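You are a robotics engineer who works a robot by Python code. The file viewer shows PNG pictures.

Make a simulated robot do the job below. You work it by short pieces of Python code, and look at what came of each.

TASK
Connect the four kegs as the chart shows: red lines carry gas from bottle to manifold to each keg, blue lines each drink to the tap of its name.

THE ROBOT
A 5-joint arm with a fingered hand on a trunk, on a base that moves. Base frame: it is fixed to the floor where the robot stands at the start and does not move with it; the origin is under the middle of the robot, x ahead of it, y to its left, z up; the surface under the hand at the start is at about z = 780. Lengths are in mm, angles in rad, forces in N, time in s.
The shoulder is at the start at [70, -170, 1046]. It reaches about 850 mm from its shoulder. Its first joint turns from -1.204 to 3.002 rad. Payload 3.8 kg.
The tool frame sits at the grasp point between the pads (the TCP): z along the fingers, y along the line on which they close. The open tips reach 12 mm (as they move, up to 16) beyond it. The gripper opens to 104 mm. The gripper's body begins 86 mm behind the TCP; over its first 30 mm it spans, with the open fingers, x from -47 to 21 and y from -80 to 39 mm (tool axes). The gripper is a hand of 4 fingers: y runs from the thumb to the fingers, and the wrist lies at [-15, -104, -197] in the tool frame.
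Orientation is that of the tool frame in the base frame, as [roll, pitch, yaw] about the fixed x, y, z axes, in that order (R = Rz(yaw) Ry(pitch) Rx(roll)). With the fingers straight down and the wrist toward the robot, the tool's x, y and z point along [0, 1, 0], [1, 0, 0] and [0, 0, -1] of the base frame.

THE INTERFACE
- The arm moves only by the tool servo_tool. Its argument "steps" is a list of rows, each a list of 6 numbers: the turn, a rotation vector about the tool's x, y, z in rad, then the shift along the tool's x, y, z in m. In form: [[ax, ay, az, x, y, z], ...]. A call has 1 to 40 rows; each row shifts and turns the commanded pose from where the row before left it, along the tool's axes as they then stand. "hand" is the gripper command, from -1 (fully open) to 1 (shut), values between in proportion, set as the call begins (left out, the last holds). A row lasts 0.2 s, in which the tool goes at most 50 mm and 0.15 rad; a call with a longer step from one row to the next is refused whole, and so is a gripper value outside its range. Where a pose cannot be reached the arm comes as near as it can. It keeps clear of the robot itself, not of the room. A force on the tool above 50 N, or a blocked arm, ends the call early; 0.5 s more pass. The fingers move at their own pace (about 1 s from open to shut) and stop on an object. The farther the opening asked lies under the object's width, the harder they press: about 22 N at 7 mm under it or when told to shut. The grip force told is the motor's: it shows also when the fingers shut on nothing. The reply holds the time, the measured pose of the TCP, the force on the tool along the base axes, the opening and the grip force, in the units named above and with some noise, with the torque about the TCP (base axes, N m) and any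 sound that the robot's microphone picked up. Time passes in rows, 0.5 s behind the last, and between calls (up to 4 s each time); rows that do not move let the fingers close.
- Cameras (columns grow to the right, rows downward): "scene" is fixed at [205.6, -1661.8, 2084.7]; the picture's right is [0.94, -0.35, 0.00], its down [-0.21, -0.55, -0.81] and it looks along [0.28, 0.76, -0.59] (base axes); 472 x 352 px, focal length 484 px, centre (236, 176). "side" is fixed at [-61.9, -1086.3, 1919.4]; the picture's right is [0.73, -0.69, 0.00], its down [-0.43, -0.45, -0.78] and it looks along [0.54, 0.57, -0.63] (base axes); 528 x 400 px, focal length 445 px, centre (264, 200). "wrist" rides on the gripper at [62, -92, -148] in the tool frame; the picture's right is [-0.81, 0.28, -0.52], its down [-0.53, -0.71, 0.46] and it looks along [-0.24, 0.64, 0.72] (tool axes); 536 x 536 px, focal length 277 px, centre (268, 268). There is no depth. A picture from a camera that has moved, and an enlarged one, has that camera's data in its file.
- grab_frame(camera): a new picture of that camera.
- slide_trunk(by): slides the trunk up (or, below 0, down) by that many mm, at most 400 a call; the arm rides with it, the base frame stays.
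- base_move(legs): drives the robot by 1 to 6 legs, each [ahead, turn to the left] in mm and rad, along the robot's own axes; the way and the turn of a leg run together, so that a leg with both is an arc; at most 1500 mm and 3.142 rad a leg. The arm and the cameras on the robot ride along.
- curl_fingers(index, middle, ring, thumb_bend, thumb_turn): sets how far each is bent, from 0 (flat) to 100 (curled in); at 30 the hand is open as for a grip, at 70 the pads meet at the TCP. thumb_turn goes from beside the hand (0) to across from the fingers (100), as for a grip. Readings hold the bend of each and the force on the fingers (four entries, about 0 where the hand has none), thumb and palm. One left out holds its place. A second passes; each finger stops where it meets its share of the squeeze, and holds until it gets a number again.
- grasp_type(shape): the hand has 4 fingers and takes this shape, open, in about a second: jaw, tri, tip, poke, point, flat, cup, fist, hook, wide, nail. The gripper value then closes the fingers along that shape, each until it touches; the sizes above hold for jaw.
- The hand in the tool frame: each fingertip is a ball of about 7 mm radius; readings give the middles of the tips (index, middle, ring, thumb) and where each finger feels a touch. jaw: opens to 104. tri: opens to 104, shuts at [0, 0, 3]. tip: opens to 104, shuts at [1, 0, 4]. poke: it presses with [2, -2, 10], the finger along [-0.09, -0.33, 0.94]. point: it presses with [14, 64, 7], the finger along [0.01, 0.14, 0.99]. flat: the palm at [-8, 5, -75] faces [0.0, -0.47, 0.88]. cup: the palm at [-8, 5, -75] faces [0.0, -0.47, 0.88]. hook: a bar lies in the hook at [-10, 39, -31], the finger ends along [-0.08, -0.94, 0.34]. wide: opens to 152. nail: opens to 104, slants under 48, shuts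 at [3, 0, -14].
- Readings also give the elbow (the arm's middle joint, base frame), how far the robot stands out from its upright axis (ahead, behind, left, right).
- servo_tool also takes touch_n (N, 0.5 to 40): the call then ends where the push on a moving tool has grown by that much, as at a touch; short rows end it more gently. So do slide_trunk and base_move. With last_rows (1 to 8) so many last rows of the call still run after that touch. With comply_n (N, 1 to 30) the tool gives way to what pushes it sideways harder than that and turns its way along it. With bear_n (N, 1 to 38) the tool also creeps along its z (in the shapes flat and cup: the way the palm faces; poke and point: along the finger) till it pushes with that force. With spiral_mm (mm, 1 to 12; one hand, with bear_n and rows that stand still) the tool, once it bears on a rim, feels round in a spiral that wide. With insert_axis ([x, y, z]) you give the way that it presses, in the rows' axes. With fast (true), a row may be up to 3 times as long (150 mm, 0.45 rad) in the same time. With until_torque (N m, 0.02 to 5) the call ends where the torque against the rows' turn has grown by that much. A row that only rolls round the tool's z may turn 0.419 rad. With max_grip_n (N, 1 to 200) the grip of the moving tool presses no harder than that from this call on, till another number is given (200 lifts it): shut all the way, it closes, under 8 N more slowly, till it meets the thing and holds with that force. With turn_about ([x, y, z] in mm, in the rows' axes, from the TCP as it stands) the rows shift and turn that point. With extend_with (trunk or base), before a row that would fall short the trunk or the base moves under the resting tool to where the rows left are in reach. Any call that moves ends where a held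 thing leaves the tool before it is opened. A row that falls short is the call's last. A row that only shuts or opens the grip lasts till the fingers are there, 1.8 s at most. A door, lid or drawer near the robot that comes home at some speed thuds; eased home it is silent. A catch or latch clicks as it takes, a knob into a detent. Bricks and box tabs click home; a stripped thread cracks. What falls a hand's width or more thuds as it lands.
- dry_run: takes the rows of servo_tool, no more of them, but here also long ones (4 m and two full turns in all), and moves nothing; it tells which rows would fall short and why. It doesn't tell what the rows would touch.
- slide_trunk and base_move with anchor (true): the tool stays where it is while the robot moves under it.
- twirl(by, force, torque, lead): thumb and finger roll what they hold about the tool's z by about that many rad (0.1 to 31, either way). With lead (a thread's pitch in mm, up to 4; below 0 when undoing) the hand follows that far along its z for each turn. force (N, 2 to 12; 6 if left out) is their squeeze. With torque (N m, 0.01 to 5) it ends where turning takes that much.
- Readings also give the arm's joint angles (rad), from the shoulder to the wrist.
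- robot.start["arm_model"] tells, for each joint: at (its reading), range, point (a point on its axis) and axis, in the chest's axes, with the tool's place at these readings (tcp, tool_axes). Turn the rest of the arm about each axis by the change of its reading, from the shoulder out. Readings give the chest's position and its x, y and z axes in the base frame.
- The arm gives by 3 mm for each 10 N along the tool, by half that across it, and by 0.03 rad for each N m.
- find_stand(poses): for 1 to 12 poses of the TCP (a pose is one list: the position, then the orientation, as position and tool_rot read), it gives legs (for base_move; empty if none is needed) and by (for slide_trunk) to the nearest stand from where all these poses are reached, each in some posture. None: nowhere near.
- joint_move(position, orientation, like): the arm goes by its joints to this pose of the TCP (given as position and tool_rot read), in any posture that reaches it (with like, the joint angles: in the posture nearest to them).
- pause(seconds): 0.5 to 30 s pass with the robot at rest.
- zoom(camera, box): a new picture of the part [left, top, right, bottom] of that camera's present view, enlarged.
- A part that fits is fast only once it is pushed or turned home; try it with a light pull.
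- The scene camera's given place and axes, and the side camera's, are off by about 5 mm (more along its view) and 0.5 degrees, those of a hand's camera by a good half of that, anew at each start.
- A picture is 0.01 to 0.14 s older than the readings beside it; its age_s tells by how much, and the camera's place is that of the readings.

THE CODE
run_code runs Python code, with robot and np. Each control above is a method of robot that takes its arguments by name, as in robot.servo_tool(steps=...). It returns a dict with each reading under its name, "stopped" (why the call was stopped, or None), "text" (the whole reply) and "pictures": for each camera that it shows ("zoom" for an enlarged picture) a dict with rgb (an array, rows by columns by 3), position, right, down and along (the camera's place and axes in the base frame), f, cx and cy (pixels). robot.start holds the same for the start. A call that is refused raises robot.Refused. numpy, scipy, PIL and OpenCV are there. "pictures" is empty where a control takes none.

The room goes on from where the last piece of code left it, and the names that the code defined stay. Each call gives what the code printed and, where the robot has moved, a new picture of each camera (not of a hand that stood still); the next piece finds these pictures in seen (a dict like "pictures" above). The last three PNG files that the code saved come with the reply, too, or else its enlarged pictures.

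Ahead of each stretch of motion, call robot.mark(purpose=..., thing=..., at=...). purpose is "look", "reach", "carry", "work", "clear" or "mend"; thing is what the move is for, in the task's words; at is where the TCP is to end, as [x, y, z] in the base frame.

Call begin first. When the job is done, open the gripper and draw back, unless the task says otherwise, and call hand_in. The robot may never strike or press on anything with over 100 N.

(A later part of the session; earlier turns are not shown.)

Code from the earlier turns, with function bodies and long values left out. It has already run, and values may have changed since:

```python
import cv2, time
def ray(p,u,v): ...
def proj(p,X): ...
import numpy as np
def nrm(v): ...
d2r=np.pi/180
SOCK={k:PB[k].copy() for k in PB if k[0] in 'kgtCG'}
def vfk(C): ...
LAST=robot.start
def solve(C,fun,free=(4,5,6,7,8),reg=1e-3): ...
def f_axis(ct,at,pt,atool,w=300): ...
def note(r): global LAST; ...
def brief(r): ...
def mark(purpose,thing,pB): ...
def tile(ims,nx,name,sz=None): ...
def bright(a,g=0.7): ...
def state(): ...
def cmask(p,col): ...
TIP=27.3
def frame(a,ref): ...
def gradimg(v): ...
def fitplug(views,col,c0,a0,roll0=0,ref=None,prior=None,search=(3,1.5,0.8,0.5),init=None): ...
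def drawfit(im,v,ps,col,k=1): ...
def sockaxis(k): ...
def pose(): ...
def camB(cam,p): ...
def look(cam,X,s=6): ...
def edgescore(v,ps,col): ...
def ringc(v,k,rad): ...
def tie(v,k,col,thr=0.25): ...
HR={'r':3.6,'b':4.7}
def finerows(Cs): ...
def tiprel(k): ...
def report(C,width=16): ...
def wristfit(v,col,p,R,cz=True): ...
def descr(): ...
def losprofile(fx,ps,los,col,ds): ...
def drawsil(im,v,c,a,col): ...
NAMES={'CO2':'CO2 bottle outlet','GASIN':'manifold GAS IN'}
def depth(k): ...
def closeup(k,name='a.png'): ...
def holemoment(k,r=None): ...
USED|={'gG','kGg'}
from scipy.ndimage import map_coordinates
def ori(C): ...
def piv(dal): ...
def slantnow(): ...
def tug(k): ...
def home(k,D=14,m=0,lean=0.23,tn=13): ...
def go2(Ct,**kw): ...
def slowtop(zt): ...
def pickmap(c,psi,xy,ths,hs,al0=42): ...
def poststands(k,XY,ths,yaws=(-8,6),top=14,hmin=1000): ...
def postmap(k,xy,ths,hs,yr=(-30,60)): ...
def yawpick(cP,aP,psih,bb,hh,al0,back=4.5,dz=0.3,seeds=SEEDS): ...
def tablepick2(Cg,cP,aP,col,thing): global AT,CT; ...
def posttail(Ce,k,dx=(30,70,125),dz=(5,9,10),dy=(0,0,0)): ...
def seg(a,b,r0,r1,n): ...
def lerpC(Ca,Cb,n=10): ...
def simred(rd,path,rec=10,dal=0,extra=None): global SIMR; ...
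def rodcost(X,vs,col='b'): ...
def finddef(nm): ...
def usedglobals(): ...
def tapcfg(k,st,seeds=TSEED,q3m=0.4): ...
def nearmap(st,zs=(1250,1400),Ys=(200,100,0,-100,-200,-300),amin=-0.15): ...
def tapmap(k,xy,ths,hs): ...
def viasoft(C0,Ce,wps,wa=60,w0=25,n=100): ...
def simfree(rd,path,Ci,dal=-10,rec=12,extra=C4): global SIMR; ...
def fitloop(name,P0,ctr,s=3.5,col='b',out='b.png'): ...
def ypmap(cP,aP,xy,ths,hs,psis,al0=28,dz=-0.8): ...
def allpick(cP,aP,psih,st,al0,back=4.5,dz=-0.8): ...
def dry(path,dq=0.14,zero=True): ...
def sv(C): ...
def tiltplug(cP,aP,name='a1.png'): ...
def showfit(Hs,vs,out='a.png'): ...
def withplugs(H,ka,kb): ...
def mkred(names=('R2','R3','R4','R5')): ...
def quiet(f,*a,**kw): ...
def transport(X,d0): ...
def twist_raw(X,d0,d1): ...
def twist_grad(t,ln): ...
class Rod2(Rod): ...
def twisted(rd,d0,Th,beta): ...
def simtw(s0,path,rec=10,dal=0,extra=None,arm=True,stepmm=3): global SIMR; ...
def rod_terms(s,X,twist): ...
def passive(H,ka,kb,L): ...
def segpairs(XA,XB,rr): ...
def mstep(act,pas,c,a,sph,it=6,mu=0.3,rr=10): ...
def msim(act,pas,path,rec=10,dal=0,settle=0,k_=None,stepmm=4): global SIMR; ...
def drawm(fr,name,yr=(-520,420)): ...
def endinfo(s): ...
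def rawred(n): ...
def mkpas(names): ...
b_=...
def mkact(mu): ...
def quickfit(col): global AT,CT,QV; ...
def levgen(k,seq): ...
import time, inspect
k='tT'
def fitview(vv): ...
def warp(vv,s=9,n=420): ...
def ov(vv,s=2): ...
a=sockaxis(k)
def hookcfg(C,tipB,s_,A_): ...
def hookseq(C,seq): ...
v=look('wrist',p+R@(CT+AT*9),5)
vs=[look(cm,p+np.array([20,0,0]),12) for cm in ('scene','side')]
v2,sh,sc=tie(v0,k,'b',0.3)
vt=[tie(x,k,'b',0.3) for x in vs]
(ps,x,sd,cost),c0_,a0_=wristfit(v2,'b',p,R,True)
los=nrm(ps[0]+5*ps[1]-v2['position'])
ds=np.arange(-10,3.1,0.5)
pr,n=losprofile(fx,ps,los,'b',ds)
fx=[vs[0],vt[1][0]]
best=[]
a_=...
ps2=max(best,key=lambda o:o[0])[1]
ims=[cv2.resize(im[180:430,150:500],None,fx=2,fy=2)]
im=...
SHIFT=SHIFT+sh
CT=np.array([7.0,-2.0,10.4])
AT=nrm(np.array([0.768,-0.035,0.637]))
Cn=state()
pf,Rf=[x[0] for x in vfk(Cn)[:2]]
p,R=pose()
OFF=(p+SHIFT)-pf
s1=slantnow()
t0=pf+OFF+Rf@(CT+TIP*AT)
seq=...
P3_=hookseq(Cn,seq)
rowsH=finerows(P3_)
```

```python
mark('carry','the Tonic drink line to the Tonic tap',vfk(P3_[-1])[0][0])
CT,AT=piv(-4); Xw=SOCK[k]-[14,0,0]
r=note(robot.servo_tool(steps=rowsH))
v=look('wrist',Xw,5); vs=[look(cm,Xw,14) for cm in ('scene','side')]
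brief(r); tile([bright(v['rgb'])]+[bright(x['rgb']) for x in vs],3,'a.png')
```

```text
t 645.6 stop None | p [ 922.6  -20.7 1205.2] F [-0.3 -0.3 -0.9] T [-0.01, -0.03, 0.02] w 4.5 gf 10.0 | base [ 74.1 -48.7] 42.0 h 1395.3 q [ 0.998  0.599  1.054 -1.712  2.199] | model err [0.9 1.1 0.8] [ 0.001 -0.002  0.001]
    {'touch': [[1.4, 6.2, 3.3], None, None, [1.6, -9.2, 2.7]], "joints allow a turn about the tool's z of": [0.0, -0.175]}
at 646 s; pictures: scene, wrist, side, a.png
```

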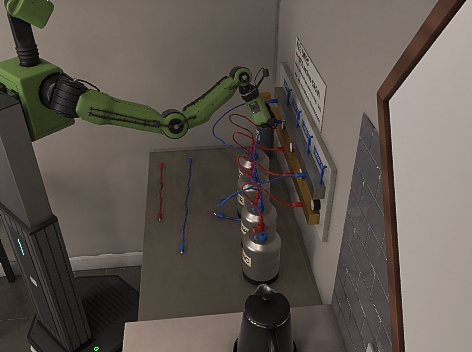

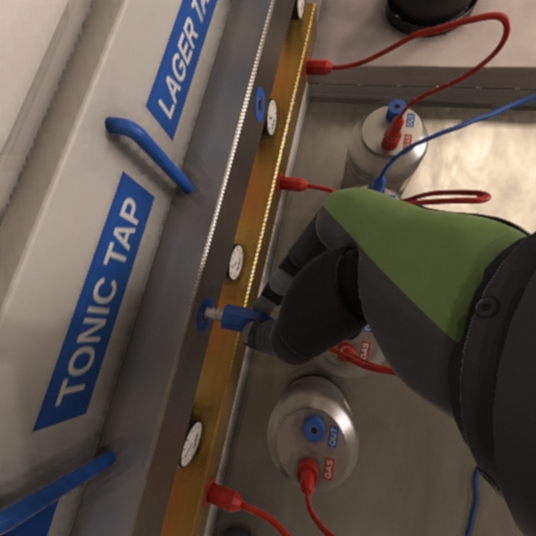

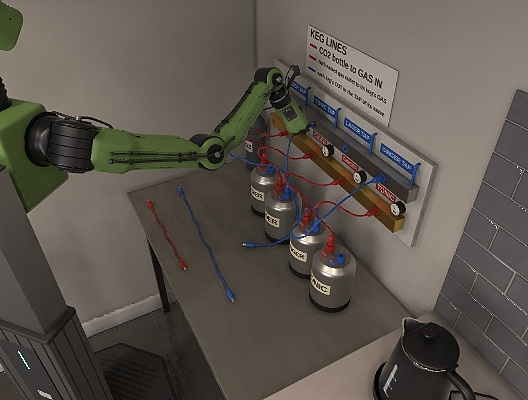

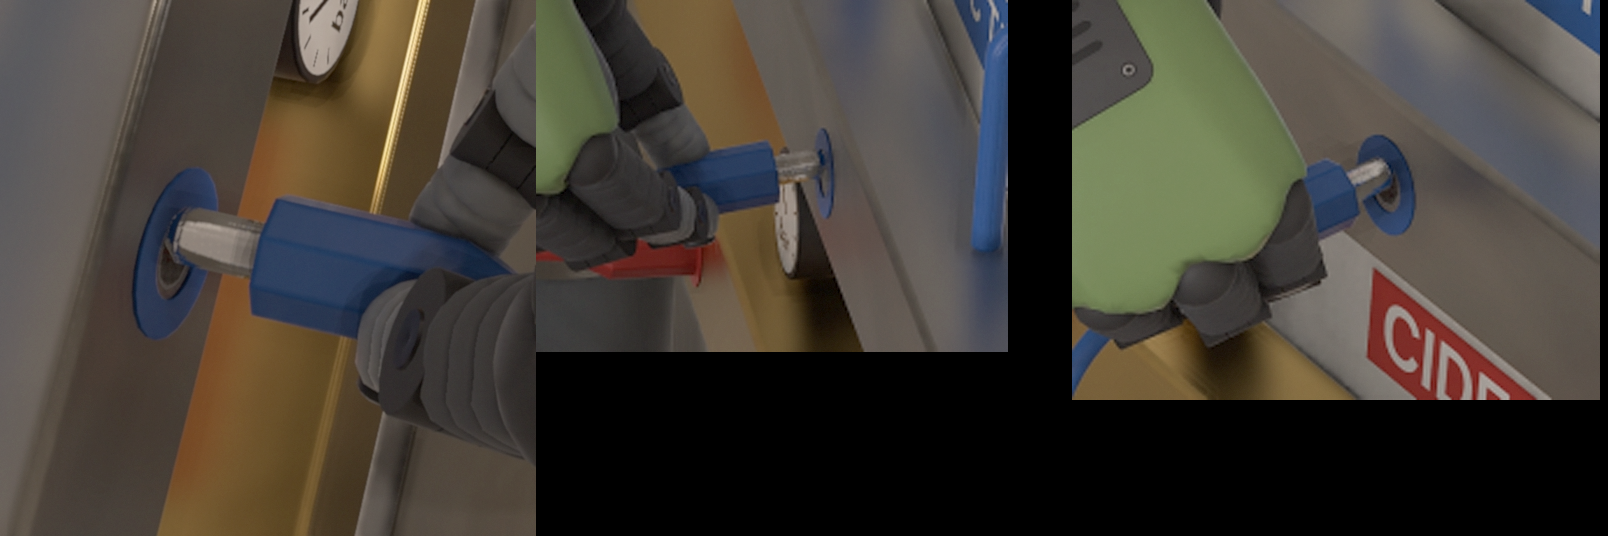

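```python
p,R=pose(); v0=dict(v); v0['position']=v['position']+SHIFT; print(proj(v0,SOCK[k]),ringc(v0,k,HR['b']))
v2,sh,sc=tie(v0,k,'b',0.3); print('tie',sh,sc); p=p+SHIFT+(sh if sh is not None else 0)
print([ (proj(x,SOCK[k]).round(1),ringc(x,k,HR['b'])) for x in vs]); print([x.get('age_s') for x in [v]+vs],seen['wrist'].get('age_s'))
CTs,ATs=CT.copy(),AT.copy()
(ps,x,sd,cost),c0_,a0_=wristfit(v2,'b',p,R,True)
def pr_(ps,vv):
    c_=R.T@(ps[0]-p); a_=R.T@ps[1]; print(np.round([edgescore(v_,ps,'b') for v_ in vv],2),c_.round(1),a_.round(3),np.degrees(np.arctan2(a_[2],a_[0])).round(1),'tip-hole',(ps[0]+TIP*ps[1]-SOCK[k]).round(1),ps[1].round(2),'roll %.0f'%(ps[4]/d2r))
pr_(ps,[v2]+vs); los=nrm(ps[0]+5*ps[1]-v2['position']); best=[]
for d in (0,-1.5,-3):
 for dt in (0,-0.1):
  lp=nrm(los-(los@ps[1])*ps[1]); ps2=fitplug([v2]+vs,'b',ps[0]+d*los,nrm(ps[1]+dt*lp),ps[4],ref=R[:,1],search=(0.8,0.6,0.4),prior=[3,3,3,0.1,0.2,0.15])[0]; pr_(ps2,[v2]+vs); best.append((sum(edgescore(v_,ps2,'b') for v_ in [v2]+vs),ps2))
ps2=max(best,key=lambda o:o[0])[1]
im=bright(v['rgb']); drawfit(im,v2,ps2,'b'); u=proj(v2,SOCK[k]); cv2.drawMarker(im,(int(u[0]),int(u[1])),(0,255,255),cv2.MARKER_CROSS,7,1); ims=[cv2.resize(im[140:390,120:470],None,fx=2,fy=2)]
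for v_ in vs:
    im=bright(v_['rgb']); drawsil(im,v_,ps2[0],ps2[1],'b'); u=proj(v_,SOCK[k]); cv2.drawMarker(im,(int(u[0]),int(u[1])),(0,255,255),cv2.MARKER_CROSS,7,1); ims.append(cv2.resize(im[80:280,int(u[0])-135:int(u[0])+35],None,fx=2.5,fy=2.5,interpolation=cv2.INTER_CUBIC))
cv2.imwrite('a.png',np.hstack(ims)[...,::-1])
```

```text
[170.09030196 248.635077  ] (array([181.35234804, 275.38243645]), np.float32(0.42630434))
tie [ 2.22259564 -3.17259956  0.78921754] 0.42630434
[(array([288.2, 172.7]), (array([285.79306438, 158.5614842 ]), np.float32(0.2955134))), (array([314.6, 185.5]), (array([315.18438676, 187.57705135]), np.float32(0.47336292)))]
[0.086, 0.118, 0.116] 0.102
[0.95 0.54 0.59] [ 9.2 -2.   9.9] [ 0.86  -0.039  0.51 ] 30.7 tip-hole [ 1.3 -5.5  3.3] [ 1.   -0.01  0.09] roll 7
[0.94 0.59 0.53] [ 9.1 -1.8 10.3] [ 0.864 -0.044  0.501] 30.1 tip-hole [ 1.5 -5.5  3.3] [ 1.   -0.01  0.1 ] roll 7
[0.94 0.54 0.6 ] [ 9.4 -2.  10. ] [ 0.886 -0.076  0.458] 27.3 tip-hole [ 1.3 -5.5  5.2] [ 0.99 -0.    0.16] roll 7
[0.94 0.71 0.5 ] [ 9.5 -2.8  8.5] [ 0.862 -0.04   0.505] 30.4 tip-hole [ 0.8 -5.6  5. ] [ 1.   -0.01  0.09] roll 7
[0.93 0.78 0.46] [ 9.7 -2.9  8.3] [ 0.886 -0.072  0.459] 27.4 tip-hole [ 0.6 -5.5  7. ] [ 0.99 -0.01  0.15] roll 7
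[0.92 0.77 0.51] [ 9.7 -3.2  7.8] [ 0.867 -0.046  0.496] 29.8 tip-hole [ 0.5 -5.6  6.1] [ 0.99 -0.01  0.1 ] roll 8
[0.92 0.74 0.57] [ 9.8 -3.1  8. ] [ 0.89  -0.078  0.449] 26.8 tip-hole [ 0.5 -5.5  7.7] [ 0.99 -0.01  0.17] roll 7
at 646 s; pictures: a.png
```

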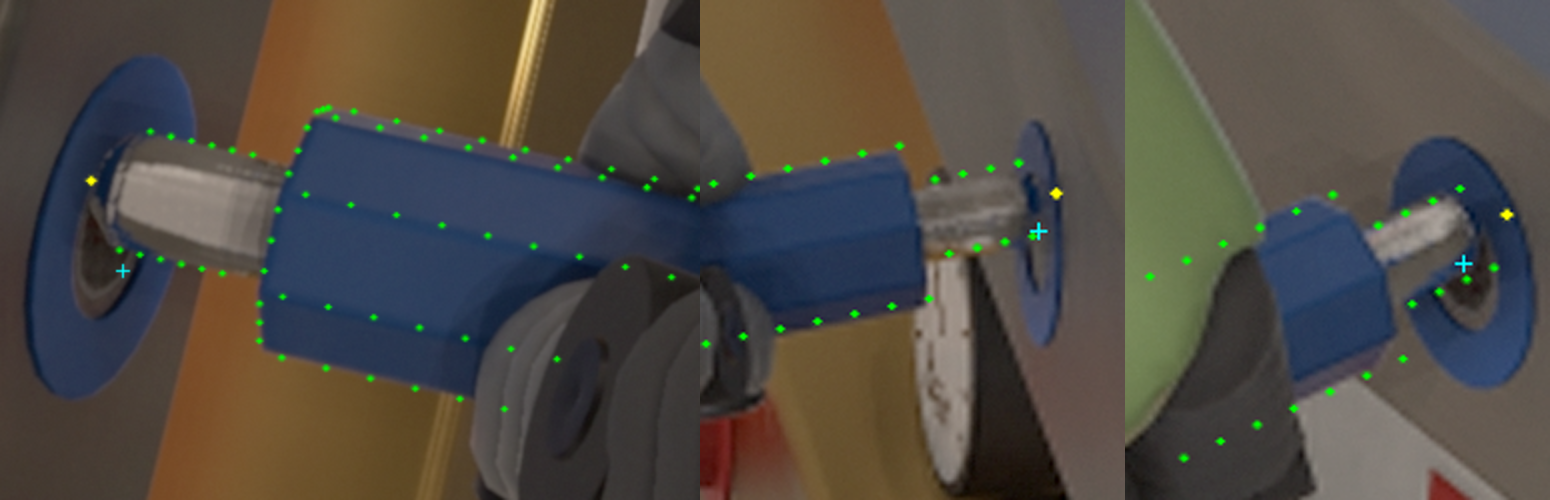

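```python
def ringouter(vv,k,col,r=11.0,rng=4,hide=None):
    """shift of the camera that lays the ring's outline on the picture"""
    a=sockaxis(k); u_,w_=frame(a,np.array([0,1.,0]))[1:]; th=np.linspace(0,2*np.pi,72,endpoint=False); gx,gy=gradimg(vv); best=[]
    for rr in np.atleast_1d(r):
        P=SOCK[k]+rr*(np.cos(th)[:,None]*u_+np.sin(th)[:,None]*w_); uv=proj(vv,P); t=np.roll(uv,-1,0)-np.roll(uv,1,0); t/=np.linalg.norm(t,axis=1)[:,None]; nn=np.c_[-t[:,1],t[:,0]]
        sc=vv['f']/((SOCK[k]-vv['position'])@vv['along']); m=cv2.GaussianBlur(cmask(vv,col).astype(np.float32),(0,0),1.0); nn*=np.sign(((uv-uv.mean(0))*nn).sum(1))[:,None]
        ds=np.arange(-rng,rng+.01,0.125)*sc; DX,DY=np.meshgrid(ds,ds); D=np.c_[DX.ravel(),DY.ravel()]
        Q=uv[None]+D[:,None]-0.5; f=lambda im,Q:map_coordinates(im,[Q[...,1],Q[...,0]],order=1,mode='nearest')
        g=np.tanh(np.sqrt(sum((f(gx[...,c],Q)*nn[:,0]+f(gy[...,c],Q)*nn[:,1])**2 for c in range(3)))/0.15).mean(1)+(f(m,Q-0.6*sc*nn)-f(m,Q+0.6*sc*nn)).mean(1)
        best.append((g.max(),rr,D[g.argmax()]))
    g,rr,D=max(best,key=lambda o:o[0]); o,d=ray(vv,*(proj(vv,SOCK[k])+D)); sh=SOCK[k]-(o+d*((SOCK[k]-o)@d))
    q=dict(vv); q['position']=vv['position']+sh; return q,sh,g,rr
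v2,sh,g_,rr=ringouter(v0,k,'b',np.arange(10,13.1,0.5)); print(sh,g_,rr,proj(v2,SOCK[k]))
fx=[]
for x in vs:
    q_,s_,g_,_=ringouter(x,k,'b',rr,2); fx.append(q_); print(s_.round(2),g_)
p=pose()[0]+SHIFT+sh; CT,AT=CTs.copy(),ATs.copy()
(ps,x,sd,cost),c0_,a0_=wristfit(v2,'b',p,R,True); pr_(ps,[v2]+fx); los=nrm(ps[0]+5*ps[1]-v2['position']); best=[]
for d in (1,-0.5,-2):
 for dt in (0.05,-0.05):
  lp=nrm(los-(los@ps[1])*ps[1]); ps2=fitplug([v2]+fx,'b',ps[0]+d*los,nrm(ps[1]+dt*lp),ps[4],ref=R[:,1],search=(0.8,0.6,0.4),prior=[3,3,3,0.1,0.2,0.15])[0]; pr_(ps2,[v2]+fx); best.append((sum(edgescore(v_,ps2,'b') for v_ in [v2]+fx),ps2))
ps2=max(best,key=lambda o:o[0])[1]
def show3(v2,fx,ps2,col='b'):
    im=bright(v2['rgb']); drawfit(im,v2,ps2,col); u=proj(v2,SOCK[k]); cv2.drawMarker(im,(int(u[0]),int(u[1])),(0,255,255),cv2.MARKER_CROSS,7,1); ims=[cv2.resize(im[130:410,90:470],None,fx=500/280,fy=500/280)]
    for v_ in fx:
        im=bright(v_['rgb']); drawsil(im,v_,ps2[0],ps2[1],col); u=proj(v_,SOCK[k]); cv2.drawMarker(im,(int(u[0]),int(u[1])),(0,255,255),cv2.MARKER_CROSS,7,1); c=proj(v_,ps2[0]+12*ps2[1]); ims.append(cv2.resize(cv2.getRectSubPix(im,(170,200),(float(c[0]),float(c[1]))),None,fx=2.5,fy=2.5,interpolation=cv2.INTER_CUBIC))
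    cv2.imwrite('a.png',np.hstack(ims)[...,::-1])
show3(v2,fx,ps2)
```

```text
[ 1.13215643 -0.36650065  0.46915808] 1.8025174648893754 12.0 [178.32206619 253.20827935]
[-0.17  0.13  0.16] 1.7443112134694343
[ 0.11 -0.08  0.01] 1.8129300554495962
[0.96 0.73 0.61] [ 9.2 -2.   9.9] [ 0.859 -0.038  0.51 ] 30.7 tip-hole [ 0.2 -2.7  3. ] [ 1.   -0.01  0.09] roll 7
[0.96 0.62 0.63] [ 8.9 -1.4 10.8] [ 0.843 -0.018  0.538] 32.6 tip-hole [ 0.5 -2.8  0.9] [ 1.   -0.01  0.05] roll 6
[0.96 0.7  0.61] [ 9.1 -1.9 10.1] [ 0.863 -0.041  0.504] 30.3 tip-hole [ 0.2 -2.7  3. ] [ 1.   -0.01  0.09] roll 7
[0.96 0.81 0.66] [ 9.2 -2.4  9.1] [ 0.843 -0.015  0.538] 32.6 tip-hole [-0.1 -2.8  2.7] [ 1.   -0.01  0.05] roll 7
[0.95 0.88 0.79] [ 9.4 -2.4  9.3] [ 0.879 -0.061  0.473] 28.3 tip-hole [-0.1 -2.7  5.1] [ 0.99 -0.01  0.13] roll 7
[0.96 0.87 0.81] [ 9.4 -2.7  8.6] [ 0.861 -0.037  0.507] 30.5 tip-hole [-0.3 -2.8  4.5] [ 1.   -0.01  0.09] roll 7
[0.95 0.88 0.85] [ 9.4 -2.7  8.7] [ 0.87  -0.048  0.491] 29.5 tip-hole [-0.3 -2.8  5. ] [ 0.99 -0.01  0.11] roll 7
at 646 s; pictures: a.png
```

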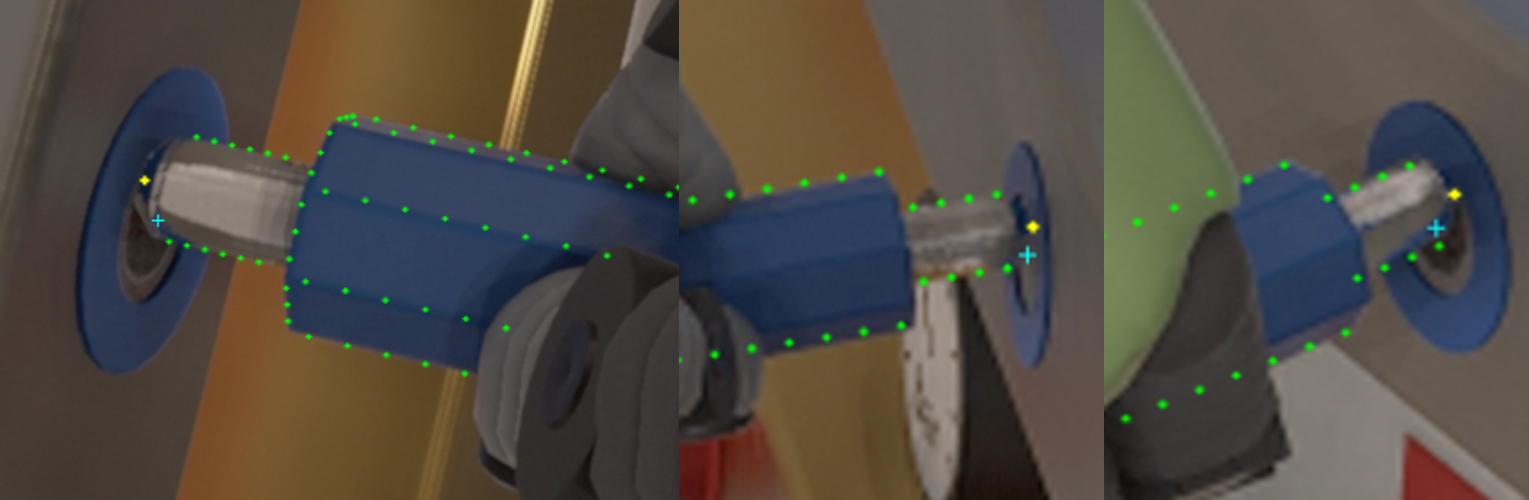

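```python
print({k_:(x if k_!='rgb' else x.shape) for k_,x in seen['wrist'].items()}); print({k_:(x if k_ not in('rgb','raw') else '') for k_,x in v.items()})
vw=camB('wrist',seen['wrist']); 
# enlarge the late picture to the zoom's geometry
def like(vw,v):
    s=v['f']/vw['f']; M=np.array([[s,0,v['cx']-vw['cx']*s+(s-1)/2],[0,s,v['cy']-vw['cy']*s+(s-1)/2]])
    q={k_:x for k_,x in v.items() if k_ in('position','right','down','along','f','cx','cy')}; q['rgb']=cv2.warpAffine(vw['rgb'],M,v['rgb'].shape[1::-1],flags=cv2.INTER_CUBIC); return q
vl=like(vw,v2); vl,s_,g_,_=ringouter(vl,k,'b',12,3); print(s_,g_)
CT=R.T@(ps2[0]-p); AT=R.T@ps2[1]; CTs,ATs=CT.copy(),AT.copy()
psA=wristfit(v2,'b',p,R,False)[0]; pr_(psA,[v2])
psB=wristfit(vl,'b',p+s_,R,True)[0]; pr_(psB,[vl])
a_=bright(v2['rgb']); b_=bright(vl['rgb']); drawfit(b_,vl,psB,'b'); drawfit(a_,v2,psA,'b')
tile([a_,b_],2,'a.png')
```

```text
{'position': array([ 851.7, -243.3, 1388.5]), 'right': array([-0.9831,  0.0339, -0.1798]), 'down': array([ 0.074 ,  0.9723, -0.2216]), 'along': array([ 0.1674, -0.2311, -0.9584]), 'f': 277.0, 'cx': 268.0, 'cy': 268.0, 'age_s': 0.102, 'rgb': (536, 536, 3)}
{'position': array([ 886.1722853 ,  -20.3018172 , 1383.98159743]), 'right': array([-0.96120076, -0.21086418, -0.17784653]), 'down': array([-0.16956223,  0.96018543, -0.22201933]), 'along': array([ 0.21758157, -0.18324909, -0.95868557]), 'f': 1385.2, 'cx': 489.5, 'cy': 19.0, 'age_s': 0.086, 'rgb': '', 'raw': ''}
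[-0.0581408   0.23906648 -0.01833322] 1.6221996630375801
Traceback (most recent call last):
  File "code452", line 9, in <module>
    psA=wristfit(v2,'b',p,R,False)[0]; pr_(psA,[v2])
                                       ~~~^^^^^^^^^^
  File "code450", line 7, in pr_
    c_=R.T@(ps[0]-p); a_=R.T@ps[1]; print(np.round([edgescore(v_,ps,'b') for v_ in vv],2),c_.round(1),a_.round(3),np.degrees(np.arctan2(a_[2],a_[0])).round(1),'tip-hole',(ps[0]+TIP*ps[1]-SOCK[k]).round(1),ps[1].round(2),'roll %.0f'%(ps[4]/d2r))
            ~~~~~^~
ValueError: setting an array element with a sequence. The requested array has an inhomogeneous shape after 1 dimensions. The detected shape was (5,) + inhomogeneous part.
at 646 s; pictures: none, as the robot has not moved
```

```python
psA=wristfit(v2,'b',p,R,False)[0][0]; pr_(psA,[v2])
psB=wristfit(vl,'b',p+s_,R,True)[0][0]; pr_(psB,[vl])
a_=bright(v2['rgb']); b_=bright(vl['rgb']); drawfit(b_,vl,psB,'b'); drawfit(a_,v2,psA,'b')
tile([a_,b_],2,'a.png')
```

```text
[0.96] [ 9.4 -2.5  9. ] [ 0.86  -0.037  0.51 ] 30.7 tip-hole [-0.1 -2.7  4. ] [ 1.   -0.01  0.09] roll 7
[0.81] [ 8.1 -2.6  9.6] [ 0.847 -0.012  0.531] 32.1 tip-hole [-0.7 -2.2  2.1] [ 1.   -0.02  0.05] roll 9
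at 646 s; pictures: a.png
```

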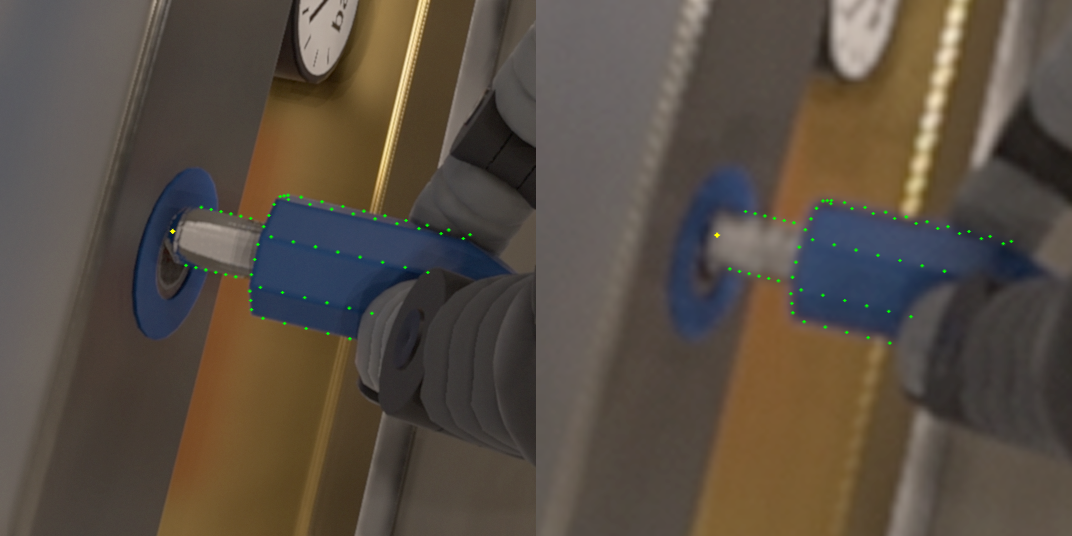

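```python
SHIFT=SHIFT+sh; CT=np.array([9.4,-2.6,8.8]); AT=nrm(np.array([0.865,-0.042,0.5])); print(descr(),tiprel(k))
Cn=state(); pf,Rf=[x[0] for x in vfk(Cn)[:2]]; p,R=pose(); OFF=(p+SHIFT)-pf; s1=slantnow(); p=p+SHIFT
def hookcfg2(C,tipB,s_,A_):
    ct,at=piv(s_-slantnow()); return solve(C,f_axis(np.array(tipB,float)-OFF,a,ct+TIP*at,piv(A_-slantnow())[1]))[0]
ROWS={}
for dc in np.arange(-3,14.1,1.0):
    s_=s1-dc; ct,at=piv(-dc); t0=pf+OFF+Rf@(ct+TIP*at)-SOCK[k]; lat=t0*[0,1,1]; se=s_-2; Ae=33.
    seq=[(SOCK[k]+[-1.8,0,0]+0.5*lat,s_-0.5,34.5),(SOCK[k]+[-1.0,0,0],s_-1.5,34)]
    for g,f in ((-0.8,0),(-2.2,0),(-3,0.3),(-3.7,0.65),(-4.7,1),(-6,1),(-7.5,1)): seq.append((SOCK[k]-g*a,se+(Ae-se)*f,Ae))
    Cs=[Cn]
    for t_,x_,A_ in seq: Cs.append(hookcfg2(Cs[-1],t_,x_,A_))
    ROWS[int(dc)]=(finerows(np.array(Cs)),np.array(Cs))
print(np.round(np.array(ROWS[0][0])*[1,1,1,1000,1000,1000],2)); print(report(ROWS[0][1],12))
P16=lambda d:proj(v2,p+R@(piv(-d)[0]+14*piv(-d)[1])); DPX=(P16(5)-P16(0))/5; print(DPX,P16(0))
u=P16(0).astype(int); TPL=cv2.cvtColor(v['rgb'],cv2.COLOR_RGB2LAB)[u[1]-70:u[1]+70,u[0]-35:u[0]+60].copy(); U0_=u-[35,70]
def creep(vn):
    m=cv2.matchTemplate(cv2.cvtColor(vn['rgb'],cv2.COLOR_RGB2LAB)[U0_[1]-80:U0_[1]+170,U0_[0]-40:U0_[0]+135],TPL,cv2.TM_CCOEFF_NORMED); j=np.unravel_index(m.argmax(),m.shape); d=np.array([j[1]-40,j[0]-80])
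    return d@DPX/(DPX@DPX),d,m.max()
t_=time.time(); print(creep(v),creep(vl),time.time()-t_)
BOX=[(268-v['cx']/5.0007),(268-v['cy']/5.0007)]; BOX=BOX+[BOX[0]+536/5,BOX[1]+536/5]; print(BOX)
```

```text
in hand [ 9.4 -2.6  8.8] slant 30.0 yaw -2.4 (array([-0.3, -2.8,  4.5]), array([ 0.995, -0.008,  0.099]))
[[-0.01 -0.01  0.05 -2.87 -1.87  1.19]
 [ 0.   -0.01  0.   -0.98 -0.03  2.91]
 [-0.   -0.02 -0.    1.71 -0.08  0.71]
 [ 0.   -0.    0.    1.17 -0.06  0.77]
 [ 0.   -0.    0.    1.15 -0.03 -0.41]
 [ 0.   -0.    0.    1.18 -0.03 -0.6 ]
 [ 0.   -0.    0.    1.46 -0.04 -0.41]
 [ 0.   -0.    0.    1.09 -0.05  0.71]
 [ 0.   -0.    0.    1.25 -0.06  0.82]]
fing 25@9 hand 68@9 arm 164@9 body 390@0 self 213@0 cam 90@1 hose 66@2 jlim 0.28
[-0.18675473 -1.70734903] [266.54948213 252.84011402]
(np.float64(0.0), array([0, 0]), np.float32(1.0)) (np.float64(-1.9895691790332892), array([4, 3]), np.float32(0.9262507)) 0.031107425689697266
[170.1137040814286, 264.2005319255304, 277.3137040814286, 371.4005319255304]
at 646 s; pictures: none, as the robot has not moved
```

```python
mark('work','press the plug into the '+NAMES[k],vfk(ROWS[0][1][-1])[0][0]+7*a)
vn=look('wrist',Xw,5); dc,d_,sc=creep(vn); j=int(np.clip(round(dc*1.4 if dc>1.5 else dc),-3,14))
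r=note(robot.servo_tool(steps=ROWS[j][0],touch_n=7)) if sc>0.7 else None
v=look('wrist',Xw+[6,0,0],5); vs=[look(cm,Xw,14) for cm in ('scene','side')]
print(dc,d_,sc,j); brief(r); tile([bright(vn['rgb']),bright(v['rgb']),bright(vs[0]['rgb'])],3,'a.png')
```

```text
-3.0205092158421563 [2 5] 0.9624433 -3
t 649.1 stop stopped in row 9: the force on the tool changed by as much as was asked; the commanded pose now lies on the row's line, as far along as the tool got | p [ 925.8  -18.2 1205.7] F [-3.8  0.3  0.3] T [-0.03, 0.03, -0.01] w 4.2 gf 21.9 | base [ 73.6 -47.2] 42.0 h 1394.9 q [ 1.082  0.586  0.925 -1.712  2.194] | model err [ 1.  -2.2  1.7] [-0.    -0.002 -0.002]
    {'touch': [[0.7, 7.4, 4.9], None, None, [0.1, -9.6, 1.9]], "joints allow a turn about the tool's z of": [0.0, -0.175], 'stopped in row 9': "the force on the tool changed by as much as was asked; the commanded pose now lies on the row's line, as far along as the tool got"}
at 649 s; pictures: scene, wrist, side, a.png
```

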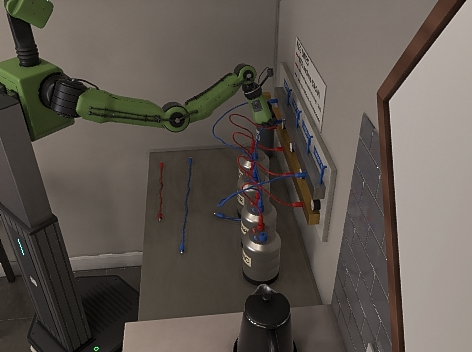

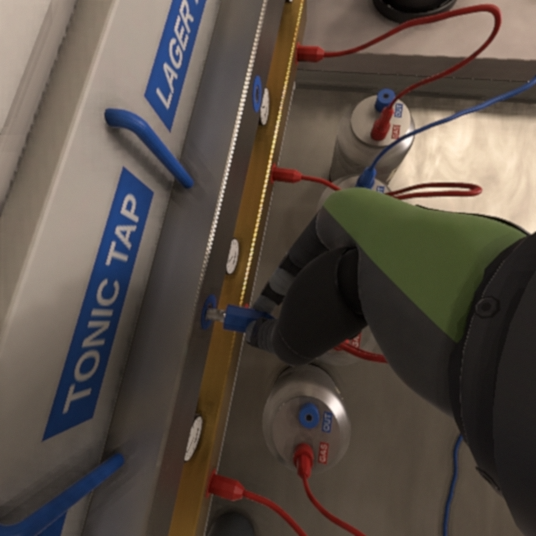

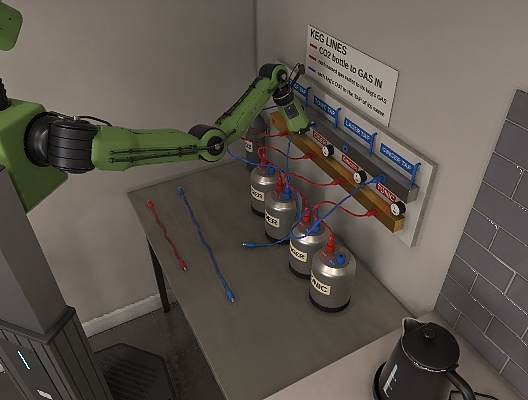

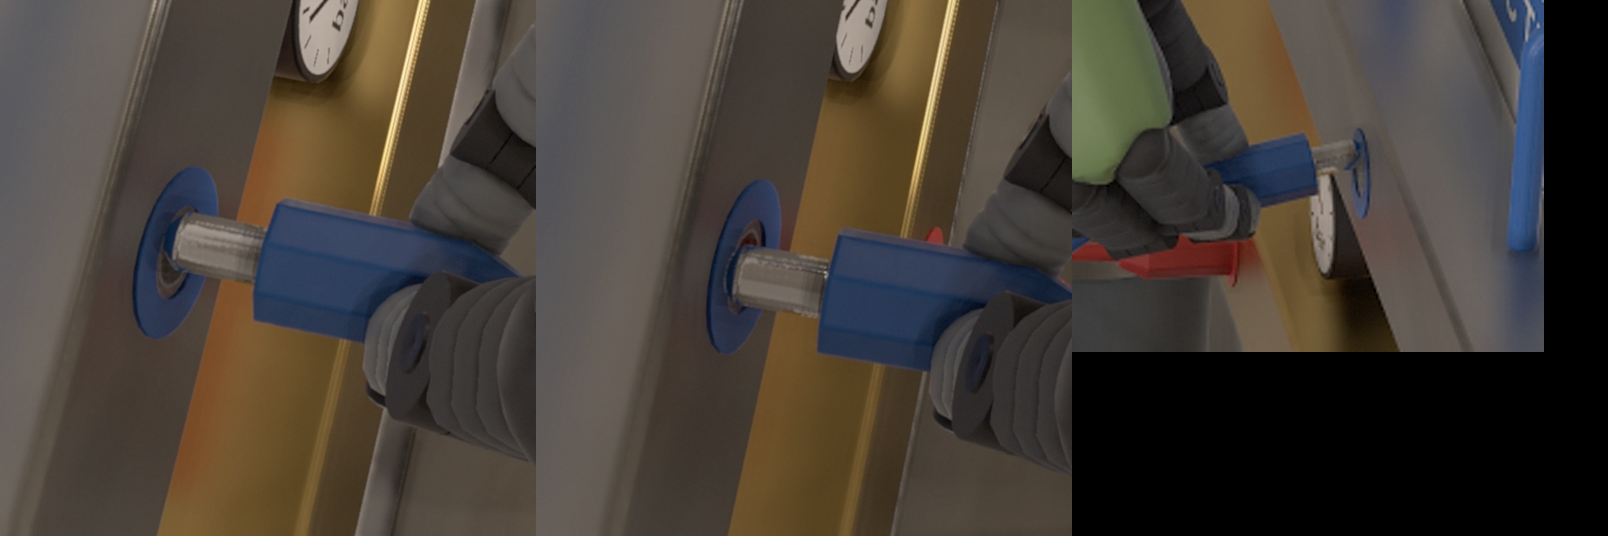

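```python
def fit3(v,vs,col,ds=(1,-0.5,-2),dts=(0.05,-0.05),rr=12.,verbose=True):
    global CT,AT,SHIFT,p,R
    v0=dict(v); v0['position']=v['position']+SHIFT; v2,sh,g_,_=ringouter(v0,k,col,rr); print('wrist tie',sh.round(1),'%.2f'%g_); SHIFT=SHIFT+sh
    fx=[]
    for x in vs:
        q_,s_,g_,_=ringouter(x,k,col,rr,1.5); fx.append(q_ if g_>1.1 else x); print(s_.round(2),'%.2f'%g_)
    p,R=pose(); p=p+SHIFT
    ps=wristfit(v2,col,p,R,True)[0][0]; los=nrm(ps[0]+5*ps[1]-v2['position']); best=[]
    for d in ds:
        for dt in dts:
            lp=nrm(los-(los@ps[1])*ps[1]); ps2=fitplug([v2]+fx,col,ps[0]+d*los,nrm(ps[1]+dt*lp),ps[4],ref=R[:,1],search=(0.8,0.6,0.4),prior=[3,3,3,0.1,0.2,0.15])[0]
            best.append((sum(edgescore(v_,ps2,col) for v_ in [v2]+fx),ps2))
    best.sort(key=lambda o:-o[0])
    for _,q in best[:3]:
        c_=R.T@(q[0]-p); a_=R.T@q[1]; print(np.round([edgescore(v_,q,col) for v_ in [v2]+fx],2),c_.round(1),a_.round(3),np.degrees(np.arctan2(a_[2],a_[0])).round(1),'tip-hole',(q[0]+TIP*q[1]-SOCK[k]).round(1),q[1].round(2))
    ps2=best[0][1]; CT=R.T@(ps2[0]-p); AT=R.T@ps2[1]; show3(v2,fx,ps2,col); return v2,fx,ps2
v2,fx,ps2=fit3(v,vs,'b',ds=(0,-2,-4,-6)); print(LAST['fingertips'],SHIFT,state())
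```

```text
wrist tie [-0.7 -0.6 -0.3] 1.81
[-0.17  0.13  0.16] 1.73
[ 0.11 -0.08  0.01] 1.83
[0.96 0.91 0.98] [ 8.1 -3.   7.5] [ 0.897 -0.146  0.416] 24.9 tip-hole [0.5 0.7 6.1] [0.99 0.01 0.17]
[0.96 0.87 0.94] [ 8.1 -2.7  8. ] [ 0.902 -0.157  0.402] 24.0 tip-hole [0.7 0.7 6.1] [0.98 0.01 0.18]
[0.96 0.82 0.92] [ 8.  -3.1  7.2] [ 0.885 -0.124  0.448] 26.8 tip-hole [0.4 0.7 5.2] [0.99 0.01 0.12]
[[0.5, 8.4, 3.9], [-8.3, -2.1, -58.6], [-26.9, -4.4, -66.1], [-1.5, -12.3, 2.2]] [ 0.14380264 -1.36635774  0.11221401] [  75.01985102  -48.02260509    0.73303512 1395.57609292    1.082         0.586         0.925        -1.712         2.194     ]
at 649 s; pictures: a.png
```

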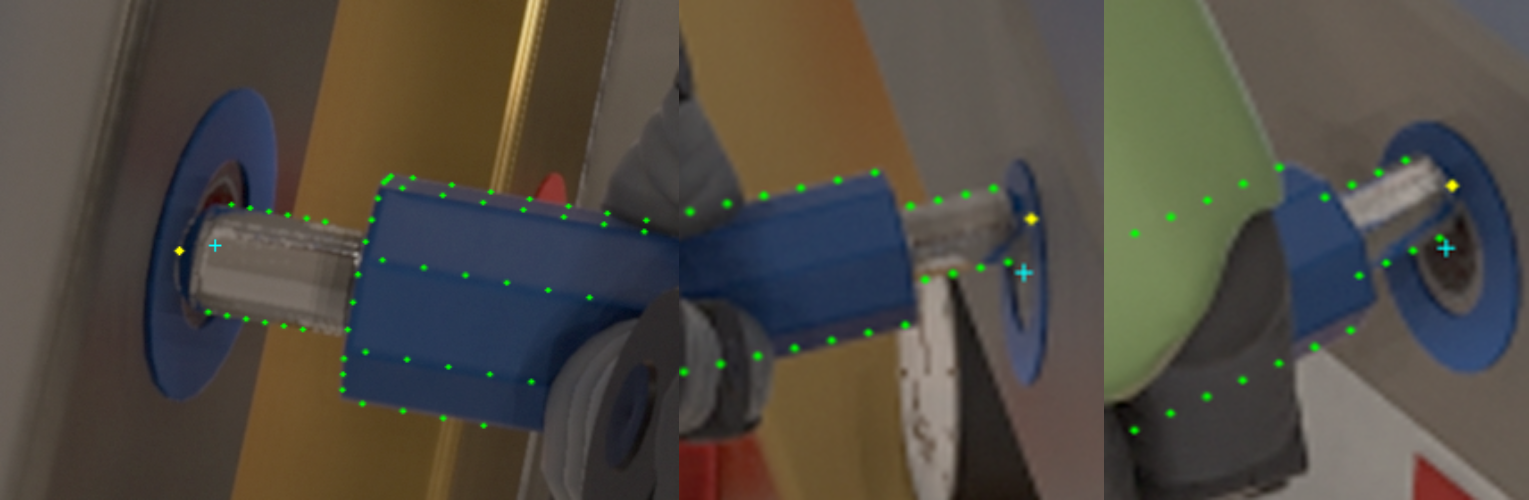

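```python
CT=np.array([9.4,-2.6,8.8]); AT=nrm(np.array([0.865,-0.052,0.5])); CT,AT=piv(25-slantnow()); CT=CT-0.5*AT
Cn=state(); pf,Rf=[x[0] for x in vfk(Cn)[:2]]; p,R=pose(); OFF=(p+SHIFT)-pf; AREF=Rf.T@a; print(AREF.round(3),descr(),tiprel(k))
def entry(seq,aref):
    Cs=[state()]
    for t_,s_ in seq:
        ct,at=piv(s_-slantnow()); Cs.append(solve(Cs[-1],f_axis(SOCK[k]+np.array(t_,float)-OFF,a,ct+TIP*at,aref))[0])
    return np.array(Cs)
lat=tiprel(k)[0]*[0,1,1]
seq=[([-1.0,0,0]+0.8*lat,25),([-1.6,0,0]+0.1*lat,23.5),([0.3,0,0],21),([2,0,0],21),([3,0,0],23),([3.6,0,0],27),([4.3,0,0],31),([5.3,0,0],33),([6.5,0,0],33),([7.8,0,0],33)]
Cs=entry(seq,AREF); rowsH=finerows(Cs); print(np.round(np.array(rowsH)*[1,1,1,1000,1000,1000],2)); print(report(Cs,12))
mark('work','press the plug into the '+NAMES[k],vfk(Cs[-1])[0][0]+7*a)
r=note(robot.servo_tool(steps=rowsH,touch_n=8))
v=look('wrist',Xw+[6,0,0],5); vs=[look(cm,Xw,14) for cm in ('scene','side')]
brief(r); tile([bright(v['rgb'])]+[bright(x['rgb']) for x in vs],3,'a.png')
```

```text
[ 0.842 -0.048  0.538] in hand [ 9.4 -2.6  7.8] slant 25.0 yaw -3.0 (array([ 1.9, -2.1,  4.8]), array([ 0.991, -0.07 ,  0.114]))
[[-0.    0.   -0.   -2.95  0.31 -0.72]
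 [-0.    0.   -0.   -2.85  0.57  3.63]
 [ 0.   -0.    0.    0.68 -0.04  2.96]
 [ 0.   -0.    0.    1.43 -0.1   0.92]
 [ 0.   -0.    0.    1.34 -0.05 -0.65]
 [-0.    0.   -0.    1.63 -0.03 -2.01]
 [ 0.   -0.    0.    1.87 -0.04 -1.87]
 [ 0.   -0.    0.    1.54 -0.05 -0.55]
 [ 0.   -0.    0.    1.01 -0.05  0.65]
 [ 0.   -0.    0.    1.09 -0.06  0.71]]
fing 23@10 hand 67@10 arm 160@10 body 390@0 self 214@2 cam 90@3 hose 65@3 jlim 0.28
t 651.4 stop None | p [ 932.   -18.1 1204.3] F [-4.2  0.6 -2. ] T [0.0, 0.06, 0.03] w 4.6 gf 22.2 | base [ 73.6 -46.9] 42.01 h 1394.9 q [ 1.107  0.588  0.873 -1.677  2.189] | model err [ 0.3 -1.1  0.5] [-0.     0.001 -0.001]
    {'touch': [[1.6, 6.9, 3.5], None, None, [2.3, -10.2, 2.4]], "joints allow a turn about the tool's z of": [0.0, -0.175]}
at 652 s; pictures: scene, wrist, side, a.png
```

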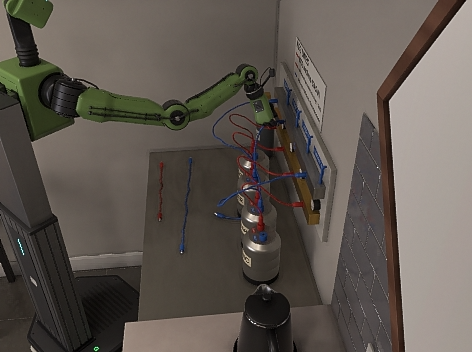

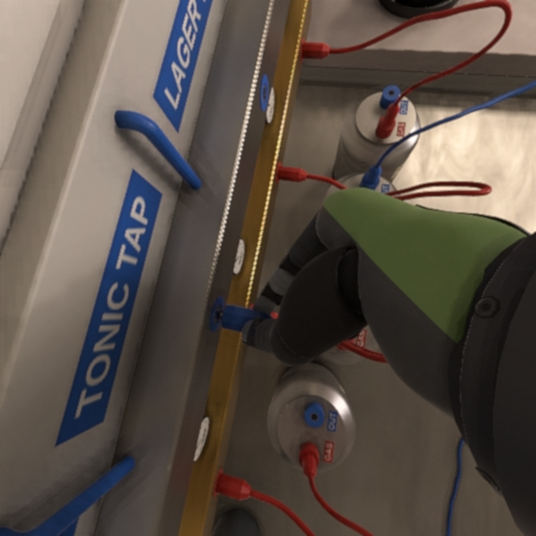

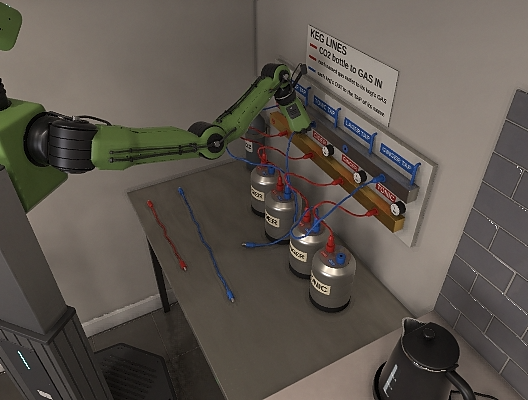

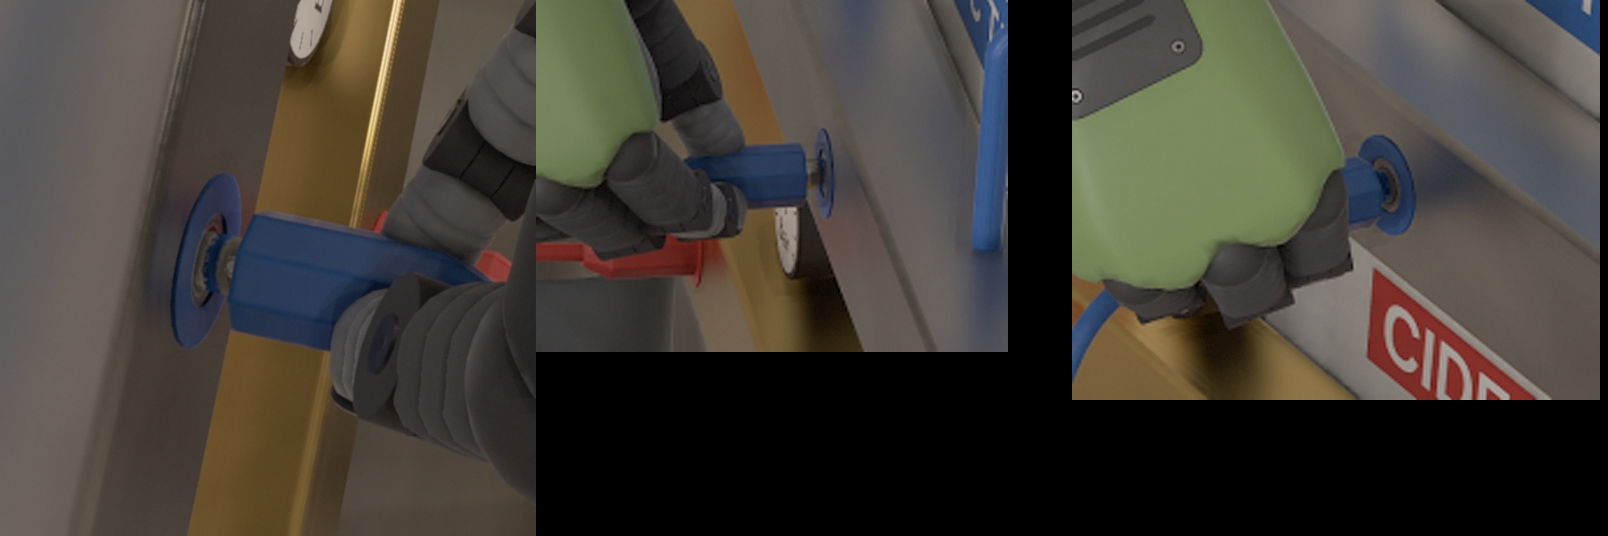

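```python
CT,AT=piv(33-slantnow()); v2,fx,ps2=fit3(v,vs,'b',ds=(0,-2,-4)); print(depth(k),holemoment(k))
```

```text
wrist tie [-0.6  0.9 -0.1] 1.77
[-0.17  0.13  0.16] 1.73
[ 0.01 -0.01 -0.  ] 1.59
[0.87 0.83 0.83] [ 8.5 -2.8  8.2] [ 0.833 -0.015  0.553] 33.6 tip-hole [ 7.6 -0.2 -0.3] [ 1.   -0.02 -0.03]
[0.87 0.79 0.85] [ 8.5 -2.5  8.7] [ 0.849 -0.038  0.526] 31.8 tip-hole [ 7.9 -0.2  0.2] [ 1.   -0.02  0.01]
[0.88 0.78 0.83] [ 8.4 -2.6  8.5] [ 0.83  -0.011  0.558] 33.9 tip-hole [ 7.7 -0.2 -0.9] [ 1.   -0.02 -0.04]
7.600530205979987 push 4.2 side(y) 0.8 side(m) 2.0 | moment about m -9 about y 17
at 652 s; pictures: a.png
```

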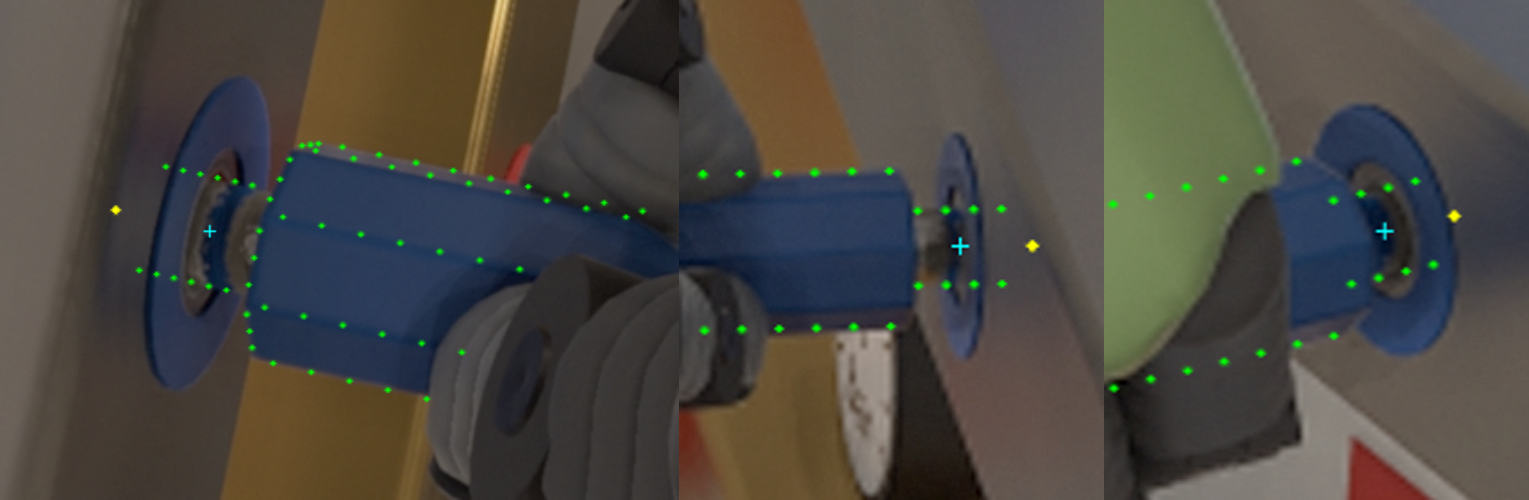

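```python
r=home(k,12.25,0.6,lean=0.2)
if r.get('heard')=='snap': tug(k); USED.add(k)
closeup(k)
```

```text
t 653.3 stop None | p [ 939.7  -18.9 1205.9] F [-14.4  -3.1  -4.1] T [0.04, 0.13, -0.01] w 4.5 gf 22.0 | base [ 71.1 -48.3] 41.99 h 1396.1 q [ 1.168  0.586  0.757 -1.614  2.18 ] | model err [-0.  -1.3  1.2] [ 0.001 -0.001  0.001]
    {'touch': [[-0.1, 7.1, 4.3], None, None, [-0.4, -9.1, 1.9]], "joints allow a turn about the tool's z of": [0.0, -0.873], 'heard': 'snap'}
heard snap depth 17.4 push 14.4 side(y) 5.7 side(m) 1.6 | moment about m -29 about y -30
t 654.9 stop None | p [ 936.7  -18.5 1203.2] F [4.6 1.4 0.8] T [-0.02, -0.01, 0.09] w 4.5 gf 21.9 | base [ 77.2 -45.8] 42.01 h 1396.2 q [ 1.107  0.59   0.869 -1.662  2.185] | model err [-1.3 -1.8 -2.4] [-0.001  0.002  0.001]
    {'touch': [[1.0, 5.0, 3.1], None, None, [3.3, -10.4, 2.8]], "joints allow a turn about the tool's z of": [0.0, -0.175]}
pull 4.6 depth 10.9 None
at 655 s; pictures: scene, wrist, side, a.png
```

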